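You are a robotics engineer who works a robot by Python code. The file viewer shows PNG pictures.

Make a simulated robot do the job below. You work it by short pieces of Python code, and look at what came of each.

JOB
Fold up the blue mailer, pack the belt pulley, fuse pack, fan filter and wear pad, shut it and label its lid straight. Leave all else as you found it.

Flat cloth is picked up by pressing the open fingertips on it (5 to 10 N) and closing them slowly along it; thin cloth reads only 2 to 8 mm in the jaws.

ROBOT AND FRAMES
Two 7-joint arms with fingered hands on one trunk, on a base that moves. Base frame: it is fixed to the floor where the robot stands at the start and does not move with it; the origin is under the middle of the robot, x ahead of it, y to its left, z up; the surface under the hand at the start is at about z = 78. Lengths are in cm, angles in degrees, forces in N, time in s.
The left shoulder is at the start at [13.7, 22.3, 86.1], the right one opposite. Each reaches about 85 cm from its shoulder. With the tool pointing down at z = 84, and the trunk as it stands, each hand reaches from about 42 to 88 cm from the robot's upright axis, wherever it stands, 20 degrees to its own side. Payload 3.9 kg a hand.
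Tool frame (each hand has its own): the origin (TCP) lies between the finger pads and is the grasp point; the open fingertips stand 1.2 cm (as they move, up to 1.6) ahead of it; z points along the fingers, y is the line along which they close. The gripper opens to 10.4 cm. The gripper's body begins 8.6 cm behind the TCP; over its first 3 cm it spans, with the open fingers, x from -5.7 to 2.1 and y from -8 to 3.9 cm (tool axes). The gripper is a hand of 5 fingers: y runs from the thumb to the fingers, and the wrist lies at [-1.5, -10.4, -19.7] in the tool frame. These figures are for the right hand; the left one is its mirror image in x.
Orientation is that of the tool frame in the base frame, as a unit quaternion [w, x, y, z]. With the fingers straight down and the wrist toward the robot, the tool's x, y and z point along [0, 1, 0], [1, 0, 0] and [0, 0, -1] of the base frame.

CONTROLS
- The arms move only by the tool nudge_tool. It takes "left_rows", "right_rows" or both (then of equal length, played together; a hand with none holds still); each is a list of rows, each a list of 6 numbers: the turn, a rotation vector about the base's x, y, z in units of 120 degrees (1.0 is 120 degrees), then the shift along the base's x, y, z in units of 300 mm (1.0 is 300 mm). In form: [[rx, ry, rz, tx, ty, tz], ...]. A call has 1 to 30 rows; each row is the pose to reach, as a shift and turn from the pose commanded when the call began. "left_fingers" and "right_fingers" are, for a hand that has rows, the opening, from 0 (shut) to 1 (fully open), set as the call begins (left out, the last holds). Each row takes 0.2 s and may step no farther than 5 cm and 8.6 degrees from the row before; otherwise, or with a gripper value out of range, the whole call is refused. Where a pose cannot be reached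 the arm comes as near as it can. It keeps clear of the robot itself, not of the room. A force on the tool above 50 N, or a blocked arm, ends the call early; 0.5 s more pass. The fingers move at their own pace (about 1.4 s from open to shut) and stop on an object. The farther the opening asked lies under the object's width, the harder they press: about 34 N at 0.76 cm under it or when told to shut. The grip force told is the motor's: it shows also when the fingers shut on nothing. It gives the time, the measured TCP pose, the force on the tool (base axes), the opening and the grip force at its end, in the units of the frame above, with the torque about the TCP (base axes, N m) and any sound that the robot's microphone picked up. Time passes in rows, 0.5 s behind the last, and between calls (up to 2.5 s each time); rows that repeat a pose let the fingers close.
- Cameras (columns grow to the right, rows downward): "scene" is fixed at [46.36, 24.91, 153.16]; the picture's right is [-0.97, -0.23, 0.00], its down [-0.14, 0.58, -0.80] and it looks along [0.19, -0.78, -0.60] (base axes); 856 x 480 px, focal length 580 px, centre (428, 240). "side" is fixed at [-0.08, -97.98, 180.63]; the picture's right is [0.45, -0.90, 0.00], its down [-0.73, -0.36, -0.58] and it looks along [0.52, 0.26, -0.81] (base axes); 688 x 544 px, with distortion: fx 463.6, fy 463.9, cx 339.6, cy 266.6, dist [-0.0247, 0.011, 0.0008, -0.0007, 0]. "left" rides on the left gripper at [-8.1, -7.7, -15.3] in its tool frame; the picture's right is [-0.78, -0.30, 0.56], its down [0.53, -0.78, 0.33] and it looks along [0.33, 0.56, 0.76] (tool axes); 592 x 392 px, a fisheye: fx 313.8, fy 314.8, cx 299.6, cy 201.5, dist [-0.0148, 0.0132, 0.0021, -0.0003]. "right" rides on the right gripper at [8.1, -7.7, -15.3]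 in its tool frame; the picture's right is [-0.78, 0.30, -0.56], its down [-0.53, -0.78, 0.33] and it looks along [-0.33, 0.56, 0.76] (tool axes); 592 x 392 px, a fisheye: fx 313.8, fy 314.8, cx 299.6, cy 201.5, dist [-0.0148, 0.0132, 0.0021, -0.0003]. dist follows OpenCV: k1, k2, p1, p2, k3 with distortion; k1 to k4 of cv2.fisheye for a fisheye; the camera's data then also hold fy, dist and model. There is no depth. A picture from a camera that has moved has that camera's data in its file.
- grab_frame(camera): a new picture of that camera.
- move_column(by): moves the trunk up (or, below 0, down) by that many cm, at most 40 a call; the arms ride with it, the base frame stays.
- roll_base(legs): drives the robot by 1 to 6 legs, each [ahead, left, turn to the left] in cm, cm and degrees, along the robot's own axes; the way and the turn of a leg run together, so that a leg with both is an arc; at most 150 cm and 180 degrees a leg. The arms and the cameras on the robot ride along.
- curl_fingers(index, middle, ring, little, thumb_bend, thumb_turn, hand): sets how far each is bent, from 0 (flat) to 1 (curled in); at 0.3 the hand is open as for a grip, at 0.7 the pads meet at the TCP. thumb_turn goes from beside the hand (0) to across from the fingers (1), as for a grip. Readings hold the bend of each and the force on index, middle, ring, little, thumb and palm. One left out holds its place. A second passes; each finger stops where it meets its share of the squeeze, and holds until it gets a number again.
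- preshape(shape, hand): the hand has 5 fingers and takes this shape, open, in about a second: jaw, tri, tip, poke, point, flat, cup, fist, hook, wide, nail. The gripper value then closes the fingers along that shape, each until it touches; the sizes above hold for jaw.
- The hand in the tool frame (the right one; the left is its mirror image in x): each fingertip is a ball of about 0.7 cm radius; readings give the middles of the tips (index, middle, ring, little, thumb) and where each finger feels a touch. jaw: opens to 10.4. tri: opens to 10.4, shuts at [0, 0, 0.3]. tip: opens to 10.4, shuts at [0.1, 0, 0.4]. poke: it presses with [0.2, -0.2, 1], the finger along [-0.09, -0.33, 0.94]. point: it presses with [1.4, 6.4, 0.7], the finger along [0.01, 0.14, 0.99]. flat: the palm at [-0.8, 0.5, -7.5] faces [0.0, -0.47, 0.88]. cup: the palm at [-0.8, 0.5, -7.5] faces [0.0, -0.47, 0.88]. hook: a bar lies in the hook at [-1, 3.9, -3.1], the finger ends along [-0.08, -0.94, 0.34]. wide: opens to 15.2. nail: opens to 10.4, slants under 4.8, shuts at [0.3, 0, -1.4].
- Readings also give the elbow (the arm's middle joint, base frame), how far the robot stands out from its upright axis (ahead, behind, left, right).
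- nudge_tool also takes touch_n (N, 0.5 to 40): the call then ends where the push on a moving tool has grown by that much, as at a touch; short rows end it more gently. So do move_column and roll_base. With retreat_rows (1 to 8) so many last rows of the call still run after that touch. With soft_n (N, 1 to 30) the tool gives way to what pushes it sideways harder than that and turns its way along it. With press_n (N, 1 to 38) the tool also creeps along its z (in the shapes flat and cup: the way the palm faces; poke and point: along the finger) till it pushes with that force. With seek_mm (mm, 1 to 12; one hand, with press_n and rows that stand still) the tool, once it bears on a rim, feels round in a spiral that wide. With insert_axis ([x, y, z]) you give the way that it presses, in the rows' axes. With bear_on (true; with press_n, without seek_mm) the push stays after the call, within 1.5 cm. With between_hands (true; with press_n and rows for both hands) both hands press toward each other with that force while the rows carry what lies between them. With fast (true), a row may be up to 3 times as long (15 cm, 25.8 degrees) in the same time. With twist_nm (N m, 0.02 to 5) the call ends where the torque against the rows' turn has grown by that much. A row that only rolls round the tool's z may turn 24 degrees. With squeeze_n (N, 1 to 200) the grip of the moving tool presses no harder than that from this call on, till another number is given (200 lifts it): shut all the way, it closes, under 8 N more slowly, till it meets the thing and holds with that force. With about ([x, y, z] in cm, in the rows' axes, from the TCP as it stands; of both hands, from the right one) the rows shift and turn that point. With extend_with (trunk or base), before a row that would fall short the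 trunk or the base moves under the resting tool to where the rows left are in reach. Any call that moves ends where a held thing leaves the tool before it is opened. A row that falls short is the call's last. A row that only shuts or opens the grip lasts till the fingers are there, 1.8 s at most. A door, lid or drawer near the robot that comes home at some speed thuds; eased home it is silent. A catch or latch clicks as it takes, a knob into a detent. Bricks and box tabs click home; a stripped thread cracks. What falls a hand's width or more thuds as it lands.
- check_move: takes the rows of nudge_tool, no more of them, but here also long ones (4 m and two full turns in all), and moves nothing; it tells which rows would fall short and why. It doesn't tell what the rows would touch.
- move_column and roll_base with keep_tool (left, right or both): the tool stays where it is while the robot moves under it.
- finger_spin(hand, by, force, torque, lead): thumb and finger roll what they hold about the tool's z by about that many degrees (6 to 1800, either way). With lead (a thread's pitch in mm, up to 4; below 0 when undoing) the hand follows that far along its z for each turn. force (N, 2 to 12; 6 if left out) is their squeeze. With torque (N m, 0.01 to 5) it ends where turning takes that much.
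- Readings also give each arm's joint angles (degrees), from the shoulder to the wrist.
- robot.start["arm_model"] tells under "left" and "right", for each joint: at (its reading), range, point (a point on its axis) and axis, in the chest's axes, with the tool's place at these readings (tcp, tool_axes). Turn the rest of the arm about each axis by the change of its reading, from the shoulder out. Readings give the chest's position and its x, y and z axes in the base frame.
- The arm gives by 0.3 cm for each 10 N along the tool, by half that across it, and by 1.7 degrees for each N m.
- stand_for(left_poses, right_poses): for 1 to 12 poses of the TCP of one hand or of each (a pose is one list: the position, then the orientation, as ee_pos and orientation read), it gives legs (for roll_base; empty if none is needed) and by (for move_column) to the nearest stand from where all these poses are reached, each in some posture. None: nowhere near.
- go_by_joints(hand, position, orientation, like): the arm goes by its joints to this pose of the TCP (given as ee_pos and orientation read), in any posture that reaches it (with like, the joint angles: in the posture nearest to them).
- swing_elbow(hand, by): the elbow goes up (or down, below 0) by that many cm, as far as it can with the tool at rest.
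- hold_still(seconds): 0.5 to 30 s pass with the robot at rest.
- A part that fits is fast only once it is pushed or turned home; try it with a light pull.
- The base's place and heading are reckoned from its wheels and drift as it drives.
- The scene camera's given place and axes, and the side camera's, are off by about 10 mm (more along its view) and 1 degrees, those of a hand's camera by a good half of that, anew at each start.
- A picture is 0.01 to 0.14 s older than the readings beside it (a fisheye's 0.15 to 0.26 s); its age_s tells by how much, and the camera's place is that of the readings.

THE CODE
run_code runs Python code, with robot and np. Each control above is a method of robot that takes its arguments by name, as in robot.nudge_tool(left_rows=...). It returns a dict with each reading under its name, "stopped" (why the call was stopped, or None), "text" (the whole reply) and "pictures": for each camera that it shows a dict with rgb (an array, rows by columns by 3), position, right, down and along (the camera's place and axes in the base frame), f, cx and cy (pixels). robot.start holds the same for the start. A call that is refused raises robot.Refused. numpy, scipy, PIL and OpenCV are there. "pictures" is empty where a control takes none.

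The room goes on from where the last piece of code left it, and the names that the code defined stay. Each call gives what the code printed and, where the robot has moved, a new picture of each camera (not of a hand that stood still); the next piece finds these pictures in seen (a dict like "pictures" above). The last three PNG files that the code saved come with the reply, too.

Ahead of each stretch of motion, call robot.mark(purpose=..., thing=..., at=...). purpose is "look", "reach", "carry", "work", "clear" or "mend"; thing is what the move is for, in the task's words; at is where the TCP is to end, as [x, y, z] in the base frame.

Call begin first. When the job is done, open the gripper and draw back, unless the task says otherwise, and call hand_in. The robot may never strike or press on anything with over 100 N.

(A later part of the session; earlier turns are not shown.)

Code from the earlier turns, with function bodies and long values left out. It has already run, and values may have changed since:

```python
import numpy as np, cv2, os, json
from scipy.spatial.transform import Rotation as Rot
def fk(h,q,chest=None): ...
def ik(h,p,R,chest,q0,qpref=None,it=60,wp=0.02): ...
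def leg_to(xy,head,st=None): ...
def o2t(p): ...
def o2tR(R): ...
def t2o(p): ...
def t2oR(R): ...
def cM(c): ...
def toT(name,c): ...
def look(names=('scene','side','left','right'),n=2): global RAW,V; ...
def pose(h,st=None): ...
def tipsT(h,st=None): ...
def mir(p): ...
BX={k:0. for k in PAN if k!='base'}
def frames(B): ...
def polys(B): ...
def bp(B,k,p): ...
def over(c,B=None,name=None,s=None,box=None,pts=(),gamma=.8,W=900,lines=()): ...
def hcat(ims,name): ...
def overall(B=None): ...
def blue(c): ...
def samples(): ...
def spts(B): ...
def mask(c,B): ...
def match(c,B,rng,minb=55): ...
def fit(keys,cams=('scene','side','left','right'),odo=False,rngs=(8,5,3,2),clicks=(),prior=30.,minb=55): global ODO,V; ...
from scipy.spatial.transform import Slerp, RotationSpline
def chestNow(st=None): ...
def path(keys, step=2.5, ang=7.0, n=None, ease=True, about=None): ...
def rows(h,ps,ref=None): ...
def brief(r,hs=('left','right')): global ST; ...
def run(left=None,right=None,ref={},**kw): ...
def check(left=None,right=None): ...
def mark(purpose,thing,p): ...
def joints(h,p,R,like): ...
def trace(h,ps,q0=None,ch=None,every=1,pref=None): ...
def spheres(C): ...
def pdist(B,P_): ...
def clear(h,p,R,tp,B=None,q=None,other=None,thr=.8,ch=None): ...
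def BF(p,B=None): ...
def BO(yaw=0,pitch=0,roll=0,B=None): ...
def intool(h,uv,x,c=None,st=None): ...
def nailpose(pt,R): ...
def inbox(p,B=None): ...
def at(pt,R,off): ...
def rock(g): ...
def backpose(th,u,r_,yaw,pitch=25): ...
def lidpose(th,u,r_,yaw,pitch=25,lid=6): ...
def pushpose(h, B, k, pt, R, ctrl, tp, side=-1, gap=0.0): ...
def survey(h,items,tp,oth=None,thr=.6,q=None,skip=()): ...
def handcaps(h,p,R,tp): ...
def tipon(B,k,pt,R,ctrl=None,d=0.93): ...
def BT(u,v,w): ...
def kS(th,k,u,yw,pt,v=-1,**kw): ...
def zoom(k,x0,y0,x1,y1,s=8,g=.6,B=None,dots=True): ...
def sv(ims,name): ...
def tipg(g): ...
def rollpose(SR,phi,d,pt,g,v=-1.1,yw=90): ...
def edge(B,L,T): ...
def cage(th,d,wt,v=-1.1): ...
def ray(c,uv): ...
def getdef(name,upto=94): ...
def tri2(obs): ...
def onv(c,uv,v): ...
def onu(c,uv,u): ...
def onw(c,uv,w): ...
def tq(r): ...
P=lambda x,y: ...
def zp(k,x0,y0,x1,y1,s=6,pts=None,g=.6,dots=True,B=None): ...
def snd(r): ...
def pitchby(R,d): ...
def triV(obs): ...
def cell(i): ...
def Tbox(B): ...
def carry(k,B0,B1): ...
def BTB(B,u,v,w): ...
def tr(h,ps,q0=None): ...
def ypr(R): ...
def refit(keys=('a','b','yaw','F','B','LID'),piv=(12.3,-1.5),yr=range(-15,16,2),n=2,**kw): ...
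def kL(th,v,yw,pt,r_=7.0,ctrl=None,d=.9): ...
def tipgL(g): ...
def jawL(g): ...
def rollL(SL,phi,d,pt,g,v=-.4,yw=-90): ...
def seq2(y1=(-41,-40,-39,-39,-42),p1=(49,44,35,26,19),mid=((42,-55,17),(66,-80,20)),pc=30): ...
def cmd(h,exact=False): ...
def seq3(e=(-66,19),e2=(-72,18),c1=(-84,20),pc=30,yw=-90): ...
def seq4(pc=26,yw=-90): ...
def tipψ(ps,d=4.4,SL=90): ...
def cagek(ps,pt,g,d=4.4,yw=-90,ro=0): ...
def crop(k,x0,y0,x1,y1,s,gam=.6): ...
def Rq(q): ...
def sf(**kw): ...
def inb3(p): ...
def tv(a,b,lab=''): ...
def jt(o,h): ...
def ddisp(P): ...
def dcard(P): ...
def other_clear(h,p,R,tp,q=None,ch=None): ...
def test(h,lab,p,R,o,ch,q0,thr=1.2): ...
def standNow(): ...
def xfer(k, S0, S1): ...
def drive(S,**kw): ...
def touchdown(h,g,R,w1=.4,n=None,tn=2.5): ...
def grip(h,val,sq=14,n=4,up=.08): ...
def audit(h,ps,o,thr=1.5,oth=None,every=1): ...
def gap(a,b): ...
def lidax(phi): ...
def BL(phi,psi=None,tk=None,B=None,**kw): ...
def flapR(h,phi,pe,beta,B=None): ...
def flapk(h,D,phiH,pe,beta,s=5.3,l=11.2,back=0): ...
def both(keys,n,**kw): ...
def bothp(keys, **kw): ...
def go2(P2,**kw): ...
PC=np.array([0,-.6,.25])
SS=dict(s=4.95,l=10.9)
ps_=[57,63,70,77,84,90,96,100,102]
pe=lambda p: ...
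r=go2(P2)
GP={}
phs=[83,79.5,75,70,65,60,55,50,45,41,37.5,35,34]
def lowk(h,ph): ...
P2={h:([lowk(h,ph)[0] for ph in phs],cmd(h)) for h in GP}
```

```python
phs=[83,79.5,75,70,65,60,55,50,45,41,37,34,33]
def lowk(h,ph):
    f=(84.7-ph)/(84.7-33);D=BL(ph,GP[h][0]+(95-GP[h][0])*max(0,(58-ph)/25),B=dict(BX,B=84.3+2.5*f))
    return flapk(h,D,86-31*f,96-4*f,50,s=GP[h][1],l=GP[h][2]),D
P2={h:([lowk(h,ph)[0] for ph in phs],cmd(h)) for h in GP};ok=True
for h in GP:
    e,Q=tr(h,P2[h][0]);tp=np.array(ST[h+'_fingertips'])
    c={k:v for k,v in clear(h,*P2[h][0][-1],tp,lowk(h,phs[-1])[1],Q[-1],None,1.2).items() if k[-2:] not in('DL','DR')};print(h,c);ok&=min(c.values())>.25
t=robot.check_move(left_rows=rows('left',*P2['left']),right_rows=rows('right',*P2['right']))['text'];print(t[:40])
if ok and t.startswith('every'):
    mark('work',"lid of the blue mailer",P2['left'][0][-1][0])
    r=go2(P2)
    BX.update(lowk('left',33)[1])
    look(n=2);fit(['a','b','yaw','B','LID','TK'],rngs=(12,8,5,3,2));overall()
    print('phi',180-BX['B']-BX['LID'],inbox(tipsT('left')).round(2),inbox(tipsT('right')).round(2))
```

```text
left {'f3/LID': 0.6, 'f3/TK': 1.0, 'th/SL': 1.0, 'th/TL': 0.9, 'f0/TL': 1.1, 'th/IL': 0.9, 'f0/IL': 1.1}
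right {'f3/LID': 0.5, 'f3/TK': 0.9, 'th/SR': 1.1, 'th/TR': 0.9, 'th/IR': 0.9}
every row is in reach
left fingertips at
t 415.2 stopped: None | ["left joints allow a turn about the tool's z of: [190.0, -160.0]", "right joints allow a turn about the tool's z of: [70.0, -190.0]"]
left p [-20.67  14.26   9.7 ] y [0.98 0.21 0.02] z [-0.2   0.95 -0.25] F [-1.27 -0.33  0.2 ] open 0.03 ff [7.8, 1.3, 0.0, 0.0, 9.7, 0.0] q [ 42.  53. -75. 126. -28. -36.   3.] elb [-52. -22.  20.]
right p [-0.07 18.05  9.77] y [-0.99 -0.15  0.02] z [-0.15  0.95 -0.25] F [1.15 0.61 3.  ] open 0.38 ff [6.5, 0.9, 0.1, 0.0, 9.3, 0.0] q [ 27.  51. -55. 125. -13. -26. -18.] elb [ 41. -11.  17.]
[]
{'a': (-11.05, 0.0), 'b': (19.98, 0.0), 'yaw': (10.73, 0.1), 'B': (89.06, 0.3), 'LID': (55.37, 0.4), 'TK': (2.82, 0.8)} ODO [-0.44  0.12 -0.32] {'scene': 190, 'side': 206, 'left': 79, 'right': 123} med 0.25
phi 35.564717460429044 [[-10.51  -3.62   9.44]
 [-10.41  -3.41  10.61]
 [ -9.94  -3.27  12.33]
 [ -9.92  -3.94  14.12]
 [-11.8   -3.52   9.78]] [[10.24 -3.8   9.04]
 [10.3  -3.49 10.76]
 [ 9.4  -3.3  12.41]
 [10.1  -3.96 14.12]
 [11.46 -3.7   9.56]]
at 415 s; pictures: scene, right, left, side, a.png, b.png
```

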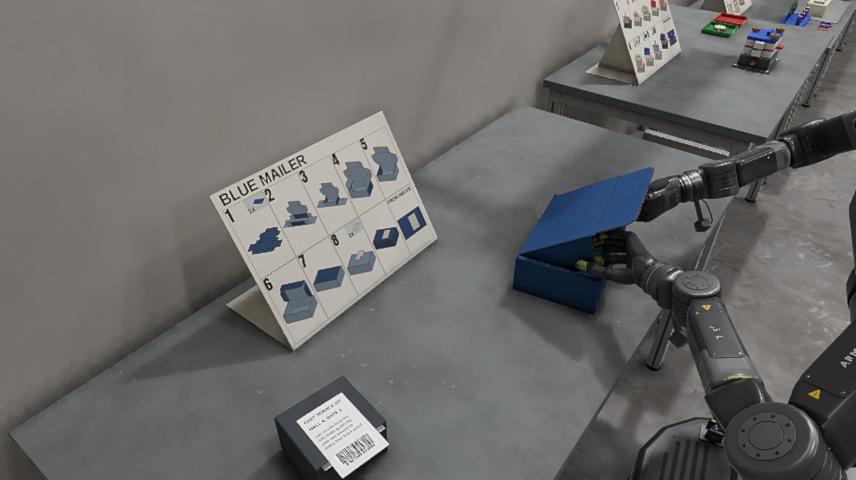

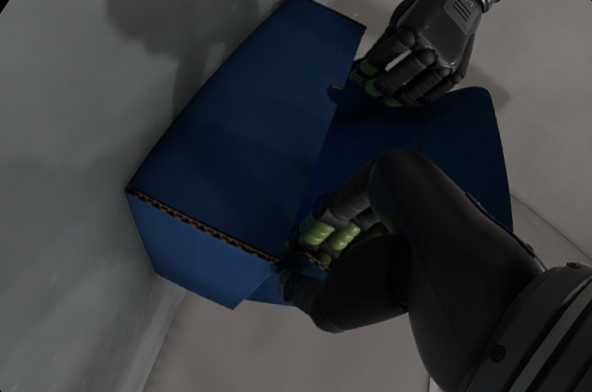

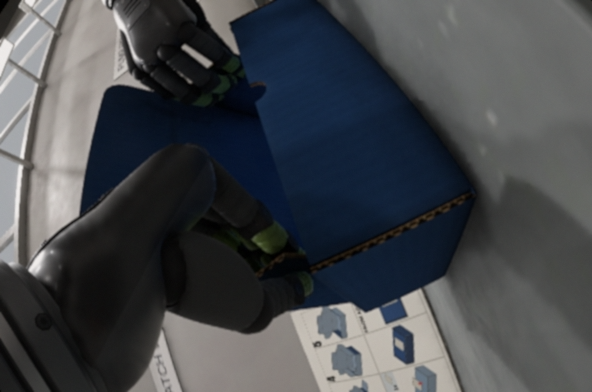

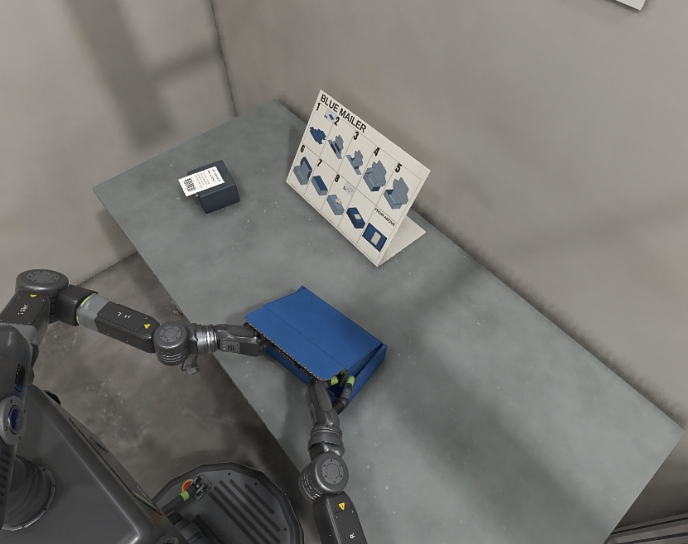

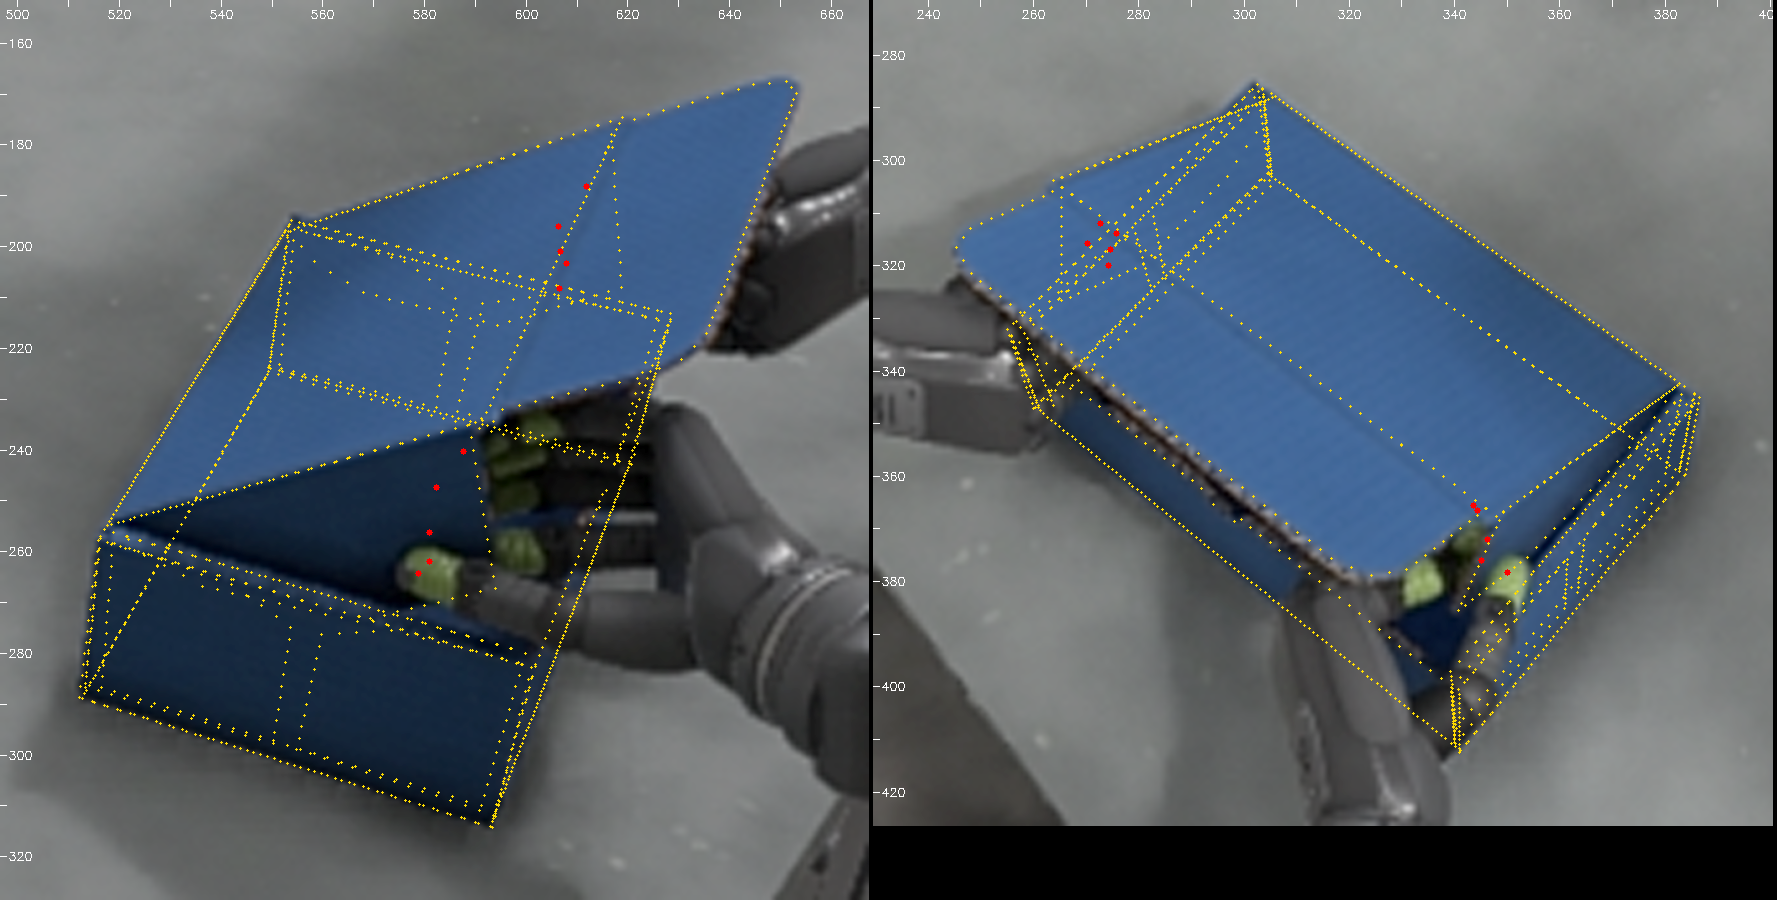

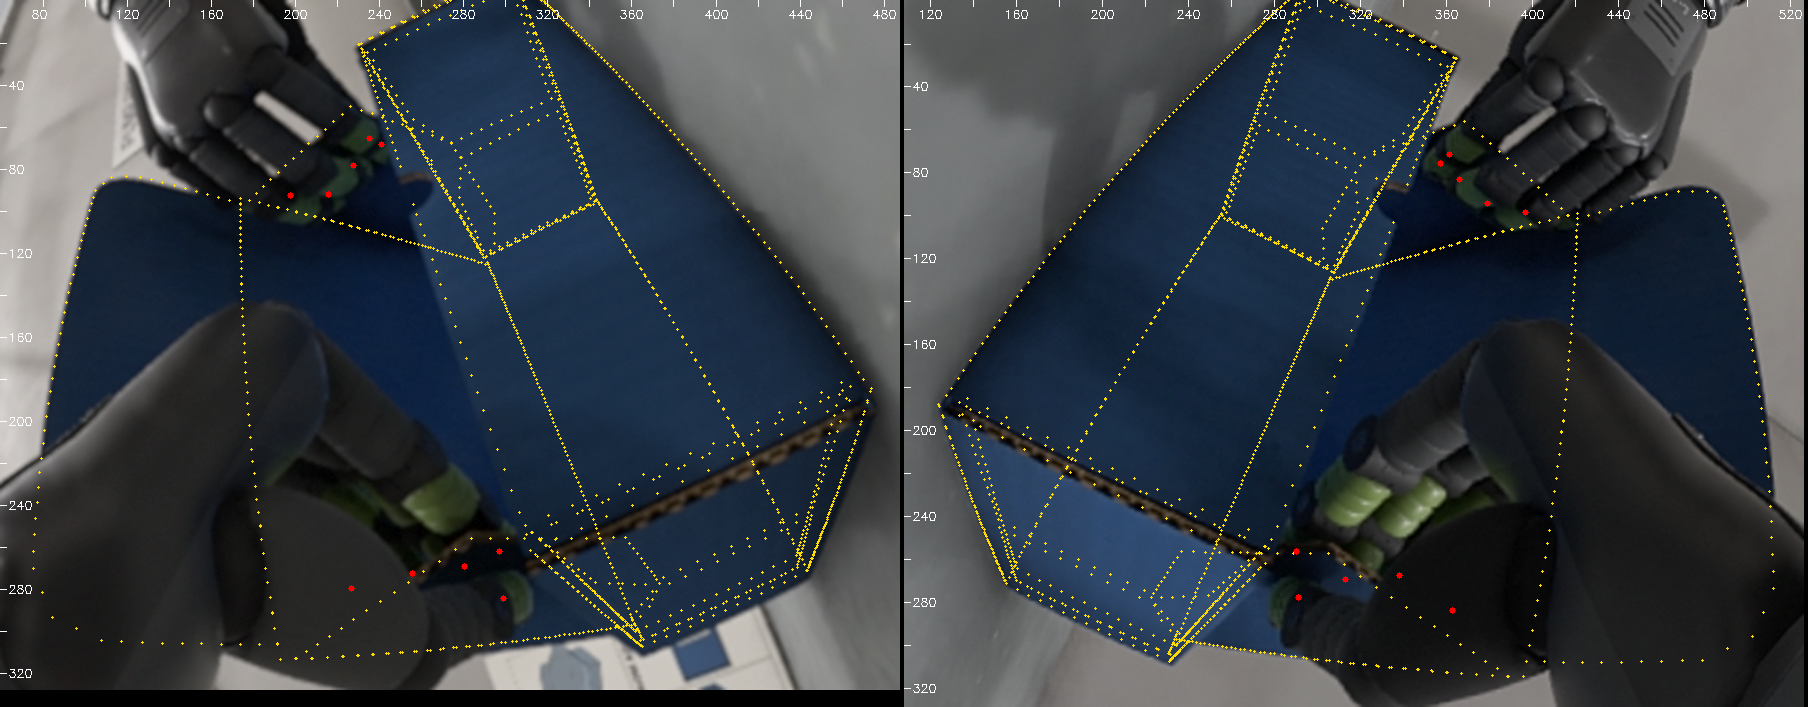

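```python
BX.update(F=90,DL=94,DR=96);B0=dict(BX);phi0=180-BX['B']-BX['LID']
PCt=np.array([0,-.45,.25])
def tuckk(D,pitch,d=5.3,u=-1,yaw=0,off=0):
    R=BO(yaw,pitch,0,D);return (bp(D,'TK',(u,31.4+d+off))-R@PCt,R)
cr=cmd('right');cl=cmd('left');p,R=cr
kT=tuckk(BX,77);kT0=tuckk(BX,77,off=4.5)
sl=Slerp([0,1],Rot.from_matrix([R,kT[1]]))
kr=[cr,(p-R[:,2]*4.5+[0,0,.2],R),(BT(9.5,-13.5,13),sl(.15).as_matrix()),(BT(4,-16,19),sl(.62).as_matrix()),kT0,kT]
pr=[cr]*2+path(kr,step=2.6,ang=7.5);print(len(pr))
LTn=np.array(ST['left_fingertips']);othL=handcaps('left',*pose('left'),LTn)
e,Q=tr('right',pr);print(e,Q[-1].round())
for i in range(2,len(pr)):
    o=min(4.2,.4+1.5*i);c=clear('right',*pr[i],jt(o,'right'),dict(BX,DR=88),Q[i],othL,1.0)
    if c: print(i,inbox(pr[i][0]).round(1),c)
print(robot.check_move(right_rows=rows('right',pr,cr))['text'][:200])
print('--- fold');q=Q[-1]
for ph,tk,pt in[(36,10,78),(40,30,82),(45,55,86),(49,80,88)]:
    D=BL(ph,88,tk);k=tuckk(D,pt);q,e,er,pts=ik('right',*k,chestNow(),q);print(ph,tk,inbox(k[0]).round(1),q.round(),round(e,1),'wr',pts[5].round(),'elb',pts[3].round(),clear('right',*k,jt(.4,'right'),D,q,None,2.0))
print('--- backing');q=np.array(ST['left_joint angles'])
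JL=jt(9.7,'left');JL[3]=[4.3,5.7,-1.9]
for yw in(-55,-65):
    Rb=BO(yw,0);kb=at(BT(-7,8.95,5),Rb,JL[0]);q_,e,er,pts=ik('left',*kb,chestNow(),[70,40,-80,70,100,-60,-40])
    print(yw,inbox(kb[0]).round(1),q_.round(),round(e,1),np.linalg.norm(pts[5]-pts[1]).round(1),[clear('left',*kb,JL,BL(ph,88,tk),q_,None,1.5) for ph,tk in((35,0),(50,40))],other_clear('left',*kb,JL,q_,chestNow()))
```

```text
19
2.518182902534733 [-23. -22. -28. 120.   0.  13. -37.]
2 [10.5 -5.2 10.1] {'th/DR': 0.5}
every row is in reach
right fingertips at the last pose, as now bent (base frame): [[30.7, -69.5, 98.3], [30.2, -71.2, 98.3], [29.8, -72.8, 99.3], [28.3, -74.0, 98.8], [30.2, -70.0, 97.0]]
--- fold
36 10 [-1.  -9.4 19.6] [-19. -17. -32. 119.  32.  18. -64.] 0.0 wr [ -5. -10.  14.] elb [ 10. -36.   7.] {'f3/TK': 0.3, 'th/TK': -0.3, 'f0/TK': 0.5, 'f2/TK': 0.6, 'f1/TK': 0.6}
40 30 [-1.  -9.2 19.1] [-10.  -6. -38. 116.  49.  31. -75.] 0.0 wr [ -5. -10.  11.] elb [ 15. -31.   4.] {'f3/TK': 0.6, 'th/TK': -0.3, 'f0/TK': 0.6, 'f2/TK': 0.7, 'f1/TK': 0.6}
45 55 [-1.  -8.3 18.2] [ -2.   2. -44. 110.  54.  42. -74.] 0.0 wr [-5. -8.  9.] elb [ 18. -26.   3.] {'f3/TK': 1.0, 'th/TK': -0.3, 'f0/TK': 0.5, 'f2/TK': 0.7, 'f1/TK': 0.5}
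49 80 [-1.  -6.9 17.2] [  3.   5. -47. 105.  56.  48. -72.] 0.0 wr [-6. -6.  7.] elb [ 20. -23.   3.] {'f3/TK': 1.3, 'th/TK': -0.6, 'f0/TK': 0.3, 'f2/TK': 0.6, 'f1/TK': 0.3}
--- backing
-55 [-11.8   6.3   5.4] [ 74.  36. -79.  80.  83. -50. -14.] 0.0 50.9 [{'f0/B': -0.3, 'f1/B': 1.2, 'f0/LID': -0.3, 'f1/LID': 1.2}, {'f0/B': -0.3, 'f1/B': 1.2, 'f0/LID': -0.3, 'f1/LID': 1.2, 'palm/LID': 1.1, 'cam/TK': 0.8, 'palm/DL': 1.1}] {'disp': ('fore', 33.5), 'card': ('f3', 17.1)}
-65 [-12.2   7.2   5.4] [ 74.  33. -76.  72.  92. -56. -33.] 0.0 53.4 [{'f0/B': -0.2, 'f1/B': 1.4, 'f0/LID': -0.2, 'f1/LID': 1.4}, {'f0/B': -0.2, 'f1/B': 1.4, 'f0/LID': -0.2, 'f1/LID': 1.4, 'palm/LID': 1.4}] {'disp': ('wr', 32.4), 'card': ('f3', 16.7)}
at 415 s; pictures: scene, side
```

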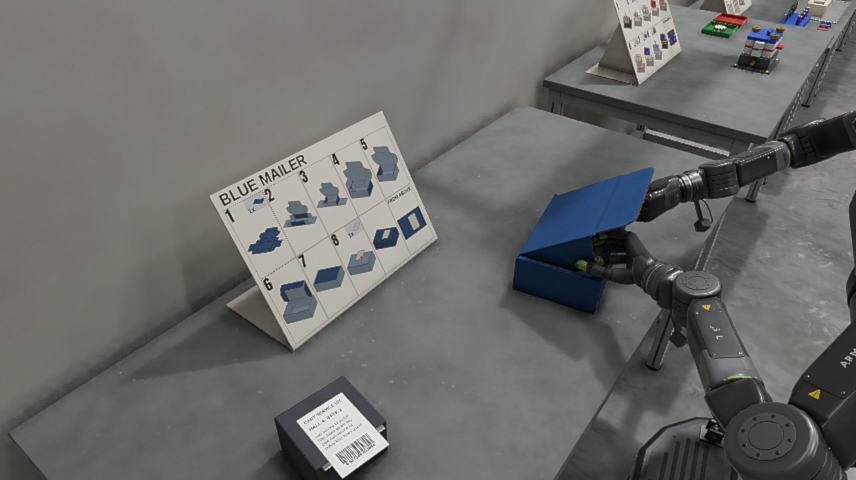

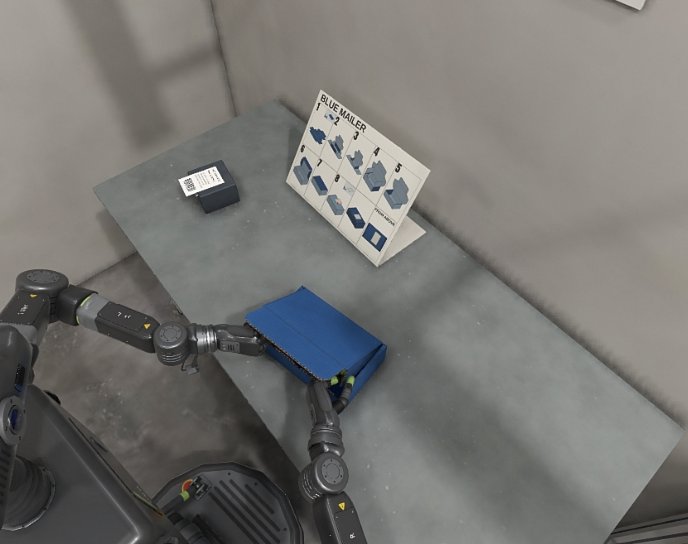

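```python
q0=np.array(ST['right_joint angles'])
for yw in(0,15,30,45):
    kT=tuckk(BX,77,yaw=yw);kT0=tuckk(BX,77,off=4.5,yaw=yw);sl=Slerp([0,1],Rot.from_matrix([R,kT[1]]))
    kr=[cr,(p-R[:,2]*4.5+[0,0,.2],R),(BT(9.5,-13.5,13),sl(.15).as_matrix()),(BT(4,-16,19),sl(.62).as_matrix()),kT0,kT]
    pr=path(kr,step=2.6,ang=7.5)+[tuckk(BL(ph,88,tk),pt,yaw=yw) for ph,tk,pt in[(36,10,78),(40,30,82),(45,55,86),(49,80,88)]]
    e,Q=tr('right',pr);print('yaw',yw,'err',round(e,1),'q6',Q[:,5].round()[::2],'q2min',Q[:,1].min().round(),Q[-5].round(),Q[-1].round(),fk('right',Q[-1],chestNow())[2][[3,5]].round().tolist(),clear('right',*pr[-1],jt(.4,'right'),BL(49,88,80),Q[-1],None,2.5).get('wr/table'))
    print('   ',robot.check_move(right_rows=rows('right',pr,cr))['text'][:120].replace('\n',' | '))
```

```text
yaw 0 err 2.5 q6 [-27. -30. -26. -21. -14.  -3.   9.  13.  13.  22.  34.] q2min -22.0 [-23. -22. -28. 120.   0.  13. -37.] [ -9. -11. -31. 105.  22.  34. -47.] [[12.0, -31.0, 4.0], [-6.0, -6.0, 7.0]] None
    every row is in reach | right fingertips at the last pose, as now bent (base frame): [[32.9, -70.0, 95.4], [32.4, -71.7, 9
yaw 15 err 0.6 q6 [-27. -29. -25. -20. -16. -12.  -7.  -0.   3.  15.  27.] q2min -14.0 [-15. -11. -26. 125. -40.   3.  22.] [-12. -13. -19. 109. -23.  27.   7.] [[11.0, -32.0, 5.0], [-1.0, -4.0, 7.0]] None
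    every row is in reach | right fingertips at the last pose, as now bent (base frame): [[32.7, -69.9, 95.4], [32.7, -71.7, 9
yaw 30 err 0.8 q6 [-27. -29. -24. -18. -15. -12. -10.  -5.  -0.  11.  25.] q2min 2.0 [ -4.  10. -28. 126. -20.  -0.  25.] [ -4.   2. -22. 109. -18.  25.  21.] [[19.0, -27.0, 3.0], [4.0, -1.0, 7.0]] 2.2
    every row is in reach | right fingertips at the last pose, as now bent (base frame): [[32.5, -69.9, 95.4], [33.0, -71.7, 9
yaw 45 err 0.2 q6 [-27. -28. -22. -16. -11.  -7.  -4.   1.   6.  16.  29.] q2min 19.0 [  7.  26. -33. 122.  -1.   6.  28.] [  7.  19. -31. 105.  -2.  29.  25.] [[27.0, -19.0, 5.0], [7.0, 3.0, 7.0]] 2.1
    every row is in reach | right fingertips at the last pose, as now bent (base frame): [[32.4, -70.0, 95.4], [33.3, -71.6, 9
at 415 s; pictures: scene, side
```

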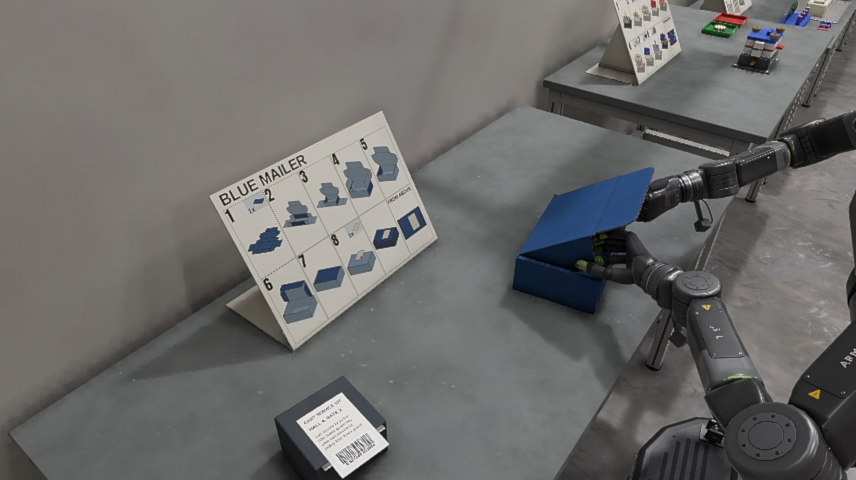

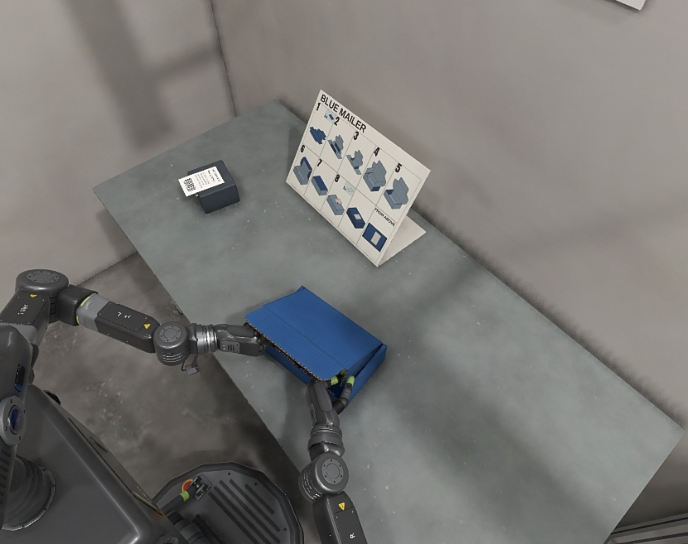

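```python
YT=25
kT=tuckk(BX,77,yaw=YT);kT0=tuckk(BX,77,off=4.6,yaw=YT);sl=Slerp([0,1],Rot.from_matrix([R,kT[1]]))
kr=[cr,(p-R[:,2]*4.5+[0,0,.2],R),(BT(9.8,-13.5,13),sl(.12).as_matrix()),(BT(4.5,-16.5,19),sl(.6).as_matrix()),kT0]
pr=[cr]*2+path(kr,step=2.6,ang=7.5);print(len(pr))
e,Q=tr('right',pr);mn=9
for i in range(2,len(pr)):
    c=clear('right',*pr[i],jt(min(4.6,.4+1.5*i),'right'),dict(BX,DR=88),Q[i],othL,1.2)
    if c: print(i,inbox(pr[i][0]).round(1),c);mn=min(mn,min(c.values()))
t=robot.check_move(right_rows=rows('right',pr,cr))['text'];print(t[:60])
if mn>.3 and t.startswith('every'):
    mark('reach',"tuck flap of the mailer's lid",kT[0])
    r=run(right=pr,ref={'right':cr},right_fingers=.45);snd(r);print(r['left_finger forces'],r['left_wrist_force'])
    look(n=2);BX['DR']=89;fit(['a','b','yaw','B','LID','TK'],rngs=(12,8,5,3,2));overall()
    print('phi',180-BX['B']-BX['LID'],inbox(tipsT('right')).round(2))
```

```text
17
2 [10.4 -5.2 10.1] {'th/DR': 0.4}
right hand would fall short: row 10, 11 (row 10: joint 4 at
at 415 s; pictures: scene, side
```

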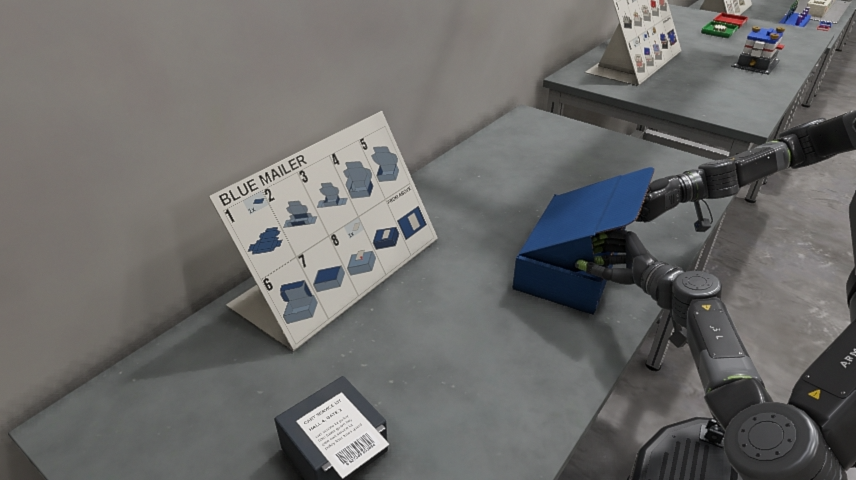

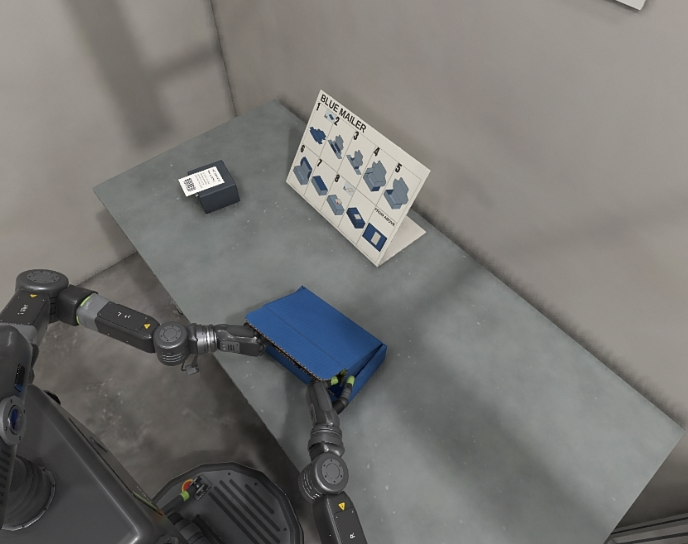

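```python
print(t[:400])
kT0=tuckk(BX,77,off=4.0,yaw=YT)
kr=[cr,(p-R[:,2]*4.3+[0,0,.1],R),(BT(9.5,-12.6,12.3),sl(.2).as_matrix()),(BT(4.5,-14.3,16.5),sl(.72).as_matrix()),(BT(.5,-14.2,20.5),sl(.95).as_matrix()),kT0]
pr=[cr]*2+path(kr,step=2.6,ang=7.5);print(len(pr))
e,Q=tr('right',pr);mn=9;print(Q[:,3].round())
for i in range(2,len(pr)):
    c=clear('right',*pr[i],jt(min(4.6,.4+1.5*i),'right'),dict(BX,DR=88),Q[i],othL,1.2)
    if c: print(i,inbox(pr[i][0]).round(1),c);mn=min(mn,min(c.values()))
t=robot.check_move(right_rows=rows('right',pr,cr))['text'];print(t[:200])
if mn>.3 and t.startswith('every'):
    mark('reach',"tuck flap of the mailer's lid",kT[0])
    r=run(right=pr,ref={'right':cr},right_fingers=.45);snd(r);print(r['left_finger forces'],r['left_wrist_force'])
    look(n=2);BX['DR']=89;fit(['a','b','yaw','B','LID','TK'],rngs=(12,8,5,3,2));overall()
    print('phi',180-BX['B']-BX['LID'],inbox(tipsT('right')).round(2))
```

```text
right hand would fall short: row 10, 11 (row 10: joint 4 at its end (1 is at the shoulder); short by 1.9 cm and 7.0 degrees; another posture of the arm reaches the last pose; with extend_with the robot looks for a place from which the rows are in reach)
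right fingertips at the last pose, as now bent (base frame): [[26.6, -68.6, 100.8], [26.9, -70.4, 100.8], [27.2, -71.9, 101.7], [26.3, -73.7, 101.
17
[125. 125. 127. 132. 135. 137. 138. 138. 137. 137. 136. 136. 135. 135. 135. 135. 134.]
2 [10.5 -5.2 10.1] {'th/DR': 0.5}
every row is in reach
right fingertips at the last pose, as now bent (base frame): [[27.1, -68.7, 100.5], [27.4, -70.5, 100.5], [27.7, -72.0, 101.4], [26.8, -73.8, 101.0], [26.9, -69.4, 99.2]]
t 420.8 stopped: None | ["right joints allow a turn about the tool's z of: [0.0, -220.0]"]
right p [-9.6   7.63 22.06] y [-0.14  0.18  0.97] z [-0.57  0.79 -0.23] F [ 0.1   0.26 -0.2 ] open 4.65 ff [0.0, 0.0, 0.0, 0.0, 0.0, 0.1] q [-12.   5. -30. 133. -23.  -4.  18.] elb [ 21. -31.   4.]
[]
[9.1, 2.3, 0.0, 0.0, 11.4, 0.0] [1.1, 0.3, 1.9]
{'a': (-10.51, 0.0), 'b': (20.16, 0.0), 'yaw': (10.73, 0.1), 'B': (89.11, 0.3), 'LID': (55.59, 0.4), 'TK': (3.15, 0.8)} ODO [-0.44  0.12 -0.32] {'scene': 177, 'side': 238, 'left': 100, 'right': 18} med 0.21
phi 35.29835433421978 [[ -2.47 -11.8   24.9 ]
 [ -0.92 -11.06  24.99]
 [  0.66 -10.64  25.04]
 [  2.44 -11.08  25.61]
 [ -1.23 -12.9   18.93]]
at 421 s; pictures: scene, right, side, a.png, b.png
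```

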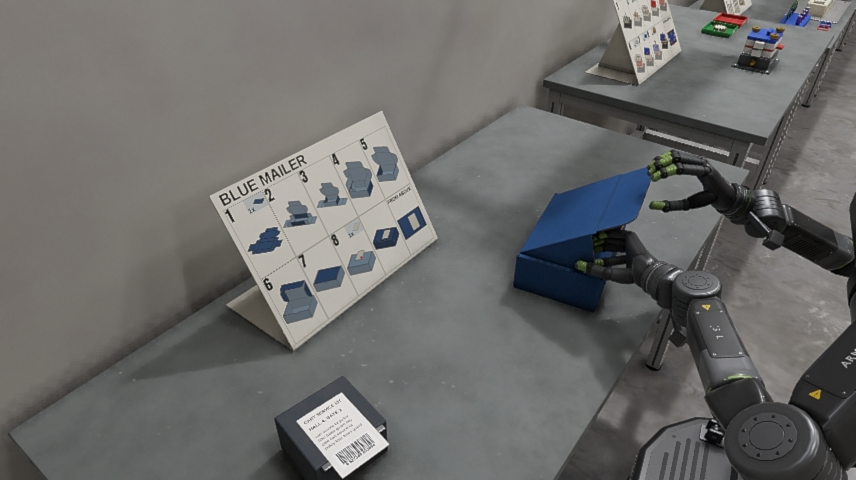

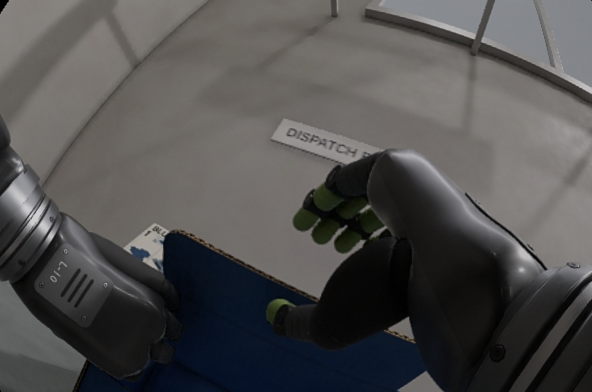

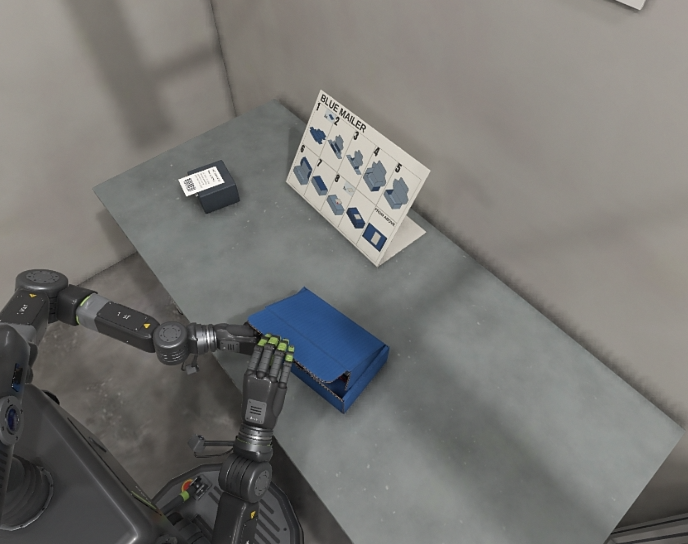

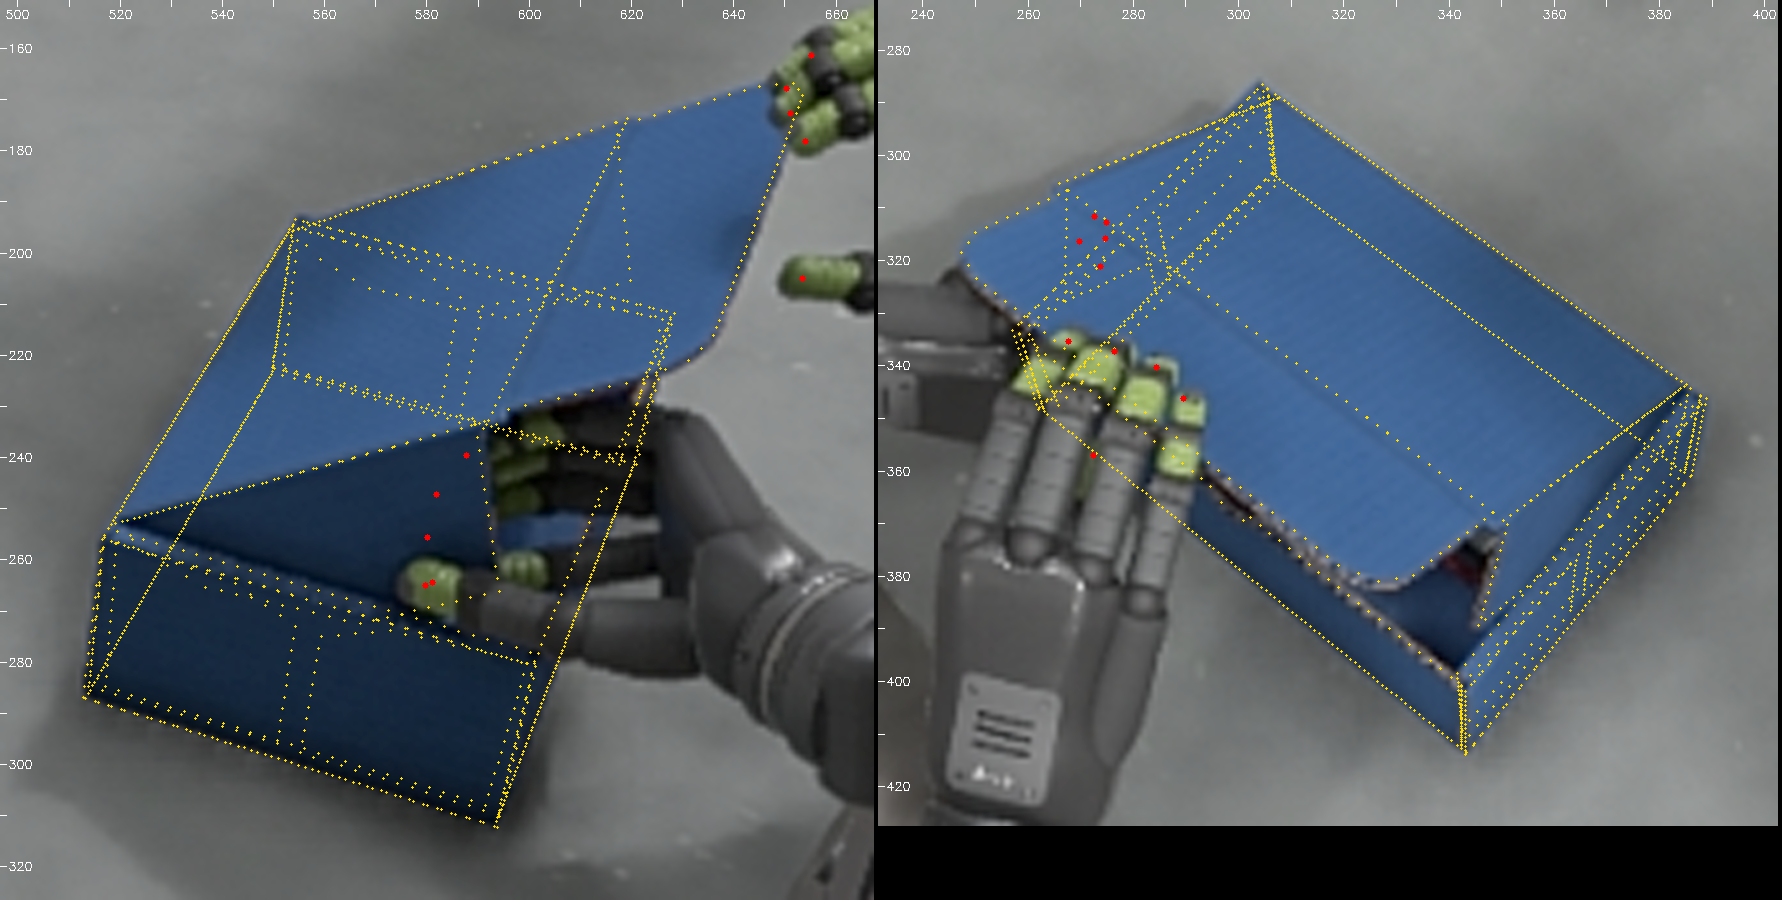

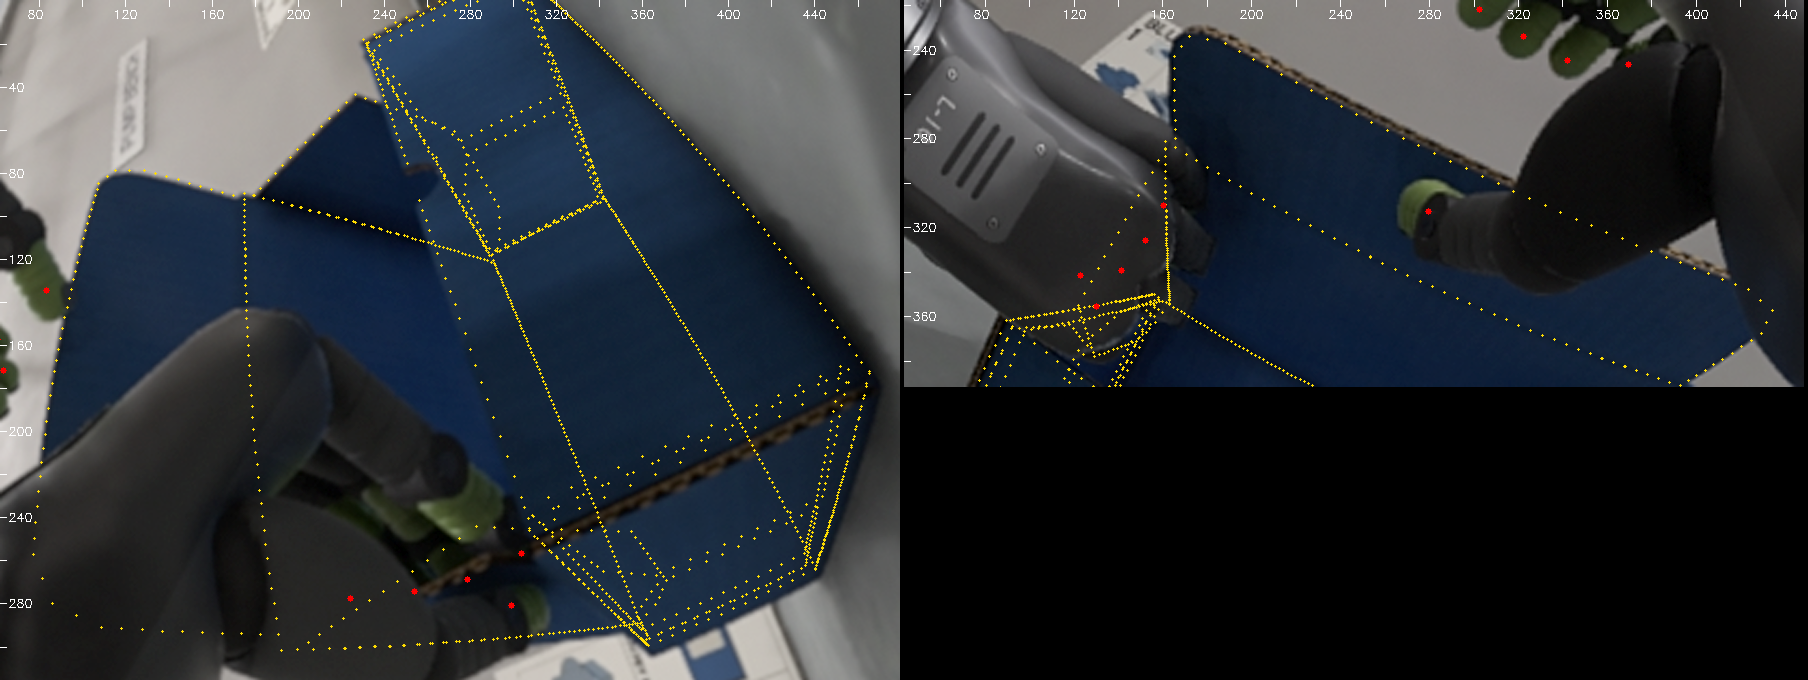

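```python
cr=cmd('right');kT=tuckk(BX,77,yaw=YT,d=5.1,u=-1.3)
pr=path([cr,kT],n=3,ease=False)
t=robot.check_move(right_rows=rows('right',pr,cr))['text'];print(t[:100])
if t.startswith('every'):
    r=run(right=pr,ref={'right':cr});snd(r)
    cr=cmd('right');r=run(right=[cr]*7,ref={'right':cr},right_fingers=0,squeeze_n=12);snd(r);print(r['right_fingertips'],r['left_finger forces'])
    look(n=2);fit(['a','b','yaw','B','LID','TK'],rngs=(12,8,5,3,2));overall()
    print('phi',180-BX['B']-BX['LID'],inbox(tipsT('right')).round(2))
    cl=cmd('left');p,R=cl
    Rb=BO(-65,0);kb=at(BT(-7,9.25,5),Rb,JL[0]);kb0=at(BT(-8.5,11.2,8),Rb,JL[0]);sl=Slerp([0,1],Rot.from_matrix([R,Rb]))
    kl=[cl,(p-R[:,2]*4.3+[0,0,.1],R),(BT(-15.5,-12.5,11.5),sl(.12).as_matrix()),(BT(-23,-8,12),sl(.5).as_matrix()),(BT(-21,4,11),sl(.92).as_matrix()),kb0]
    pl=[cl]*2+path(kl,step=3,ang=7.5);print(len(pl));e,Q=tr('left',pl);print(e,Q[:,3].round(),Q[:,5].round())
    othR=handcaps('right',*pose('right'),np.array(ST['right_fingertips']))
    for i in range(2,len(pl)):
        c=clear('left',*pl[i],jt(min(9.7,.4+1.5*i),'left'),dict(BX,DL=88),Q[i],othR,1.2)
        if c: print(i,inbox(pl[i][0]).round(1),c)
    print(robot.check_move(left_rows=rows('left',pl,cl))['text'][:200])
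```

```text
every row is in reach
right fingertips at the last pose, as now bent (base frame): [[31.1, -69.6, 10
t 421.9 stopped: None | ["right joints allow a turn about the tool's z of: [0.0, -190.0]"]
right p [-10.2   11.01  19.87] y [-0.13  0.18  0.97] z [-0.58  0.79 -0.22] F [ 0.43 -0.25  0.1 ] open 4.65 ff [0.1, 0.0, 0.0, 0.1, 0.0, 0.0] q [ -8.   4. -27. 126. -21.   0.  20.] elb [ 21. -29.   4.]
[]
t 425.3 stopped: None | ["right joints allow a turn about the tool's z of: [0.0, -190.0]"]
right p [-10.2   11.02  19.89] y [-0.13  0.18  0.97] z [-0.57  0.79 -0.23] F [-0.93 -0.62  0.6 ] open 0.08 ff [7.3, 0.9, 0.1, 0.1, 9.7, 0.0] q [ -8.   4. -27. 126. -22.   0.  20.] elb [ 21. -29.   4.]
[]
[[0.52, 0.6, 0.37], [-1.15, 0.38, 0.3], [-2.75, 0.1, 0.03], [-4.37, 0.37, -1.25], [0.02, -0.96, 0.15]] [8.8, 2.8, 0.0, 0.1, 11.9, 0.0]
{'a': (-10.5, 0.0), 'b': (20.09, 0.0), 'yaw': (10.4, 0.1), 'B': (89.15, 0.3), 'LID': (55.32, 0.4), 'TK': (1.31, 0.9)} ODO [-0.44  0.12 -0.32] {'scene': 168, 'side': 232, 'left': 96, 'right': 12} med 0.27
phi 35.52908317229521 [[-2.03 -8.76 20.39]
 [-0.47 -8.14 20.19]
 [ 1.11 -7.75 19.97]
 [ 3.09 -8.11 20.52]
 [-1.34 -9.06 18.92]]
19
0.5943014312720268 [125. 125. 128. 133. 139. 143. 143. 142. 139. 135. 130. 123. 113. 101.  90.  82.  75.  68.  65.] [-35. -35. -38. -41. -43. -42. -40. -36. -32. -31. -35. -39. -44. -50. -55. -58. -59. -59. -60.]
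2 [-10.7  -5.2  10.1] {'th/DL': 0.7}
every row is in reach
left fingertips at the last pose, as now bent (base frame): [[50.1, -62.3, 86.3], [52.0, -62.1, 86.4], [53.7, -62.0, 86.7], [55.2, -62.0, 87.8], [50.6, -61.0, 86.2]]
at 425 s; pictures: scene, right, side, a.png, b.png
```

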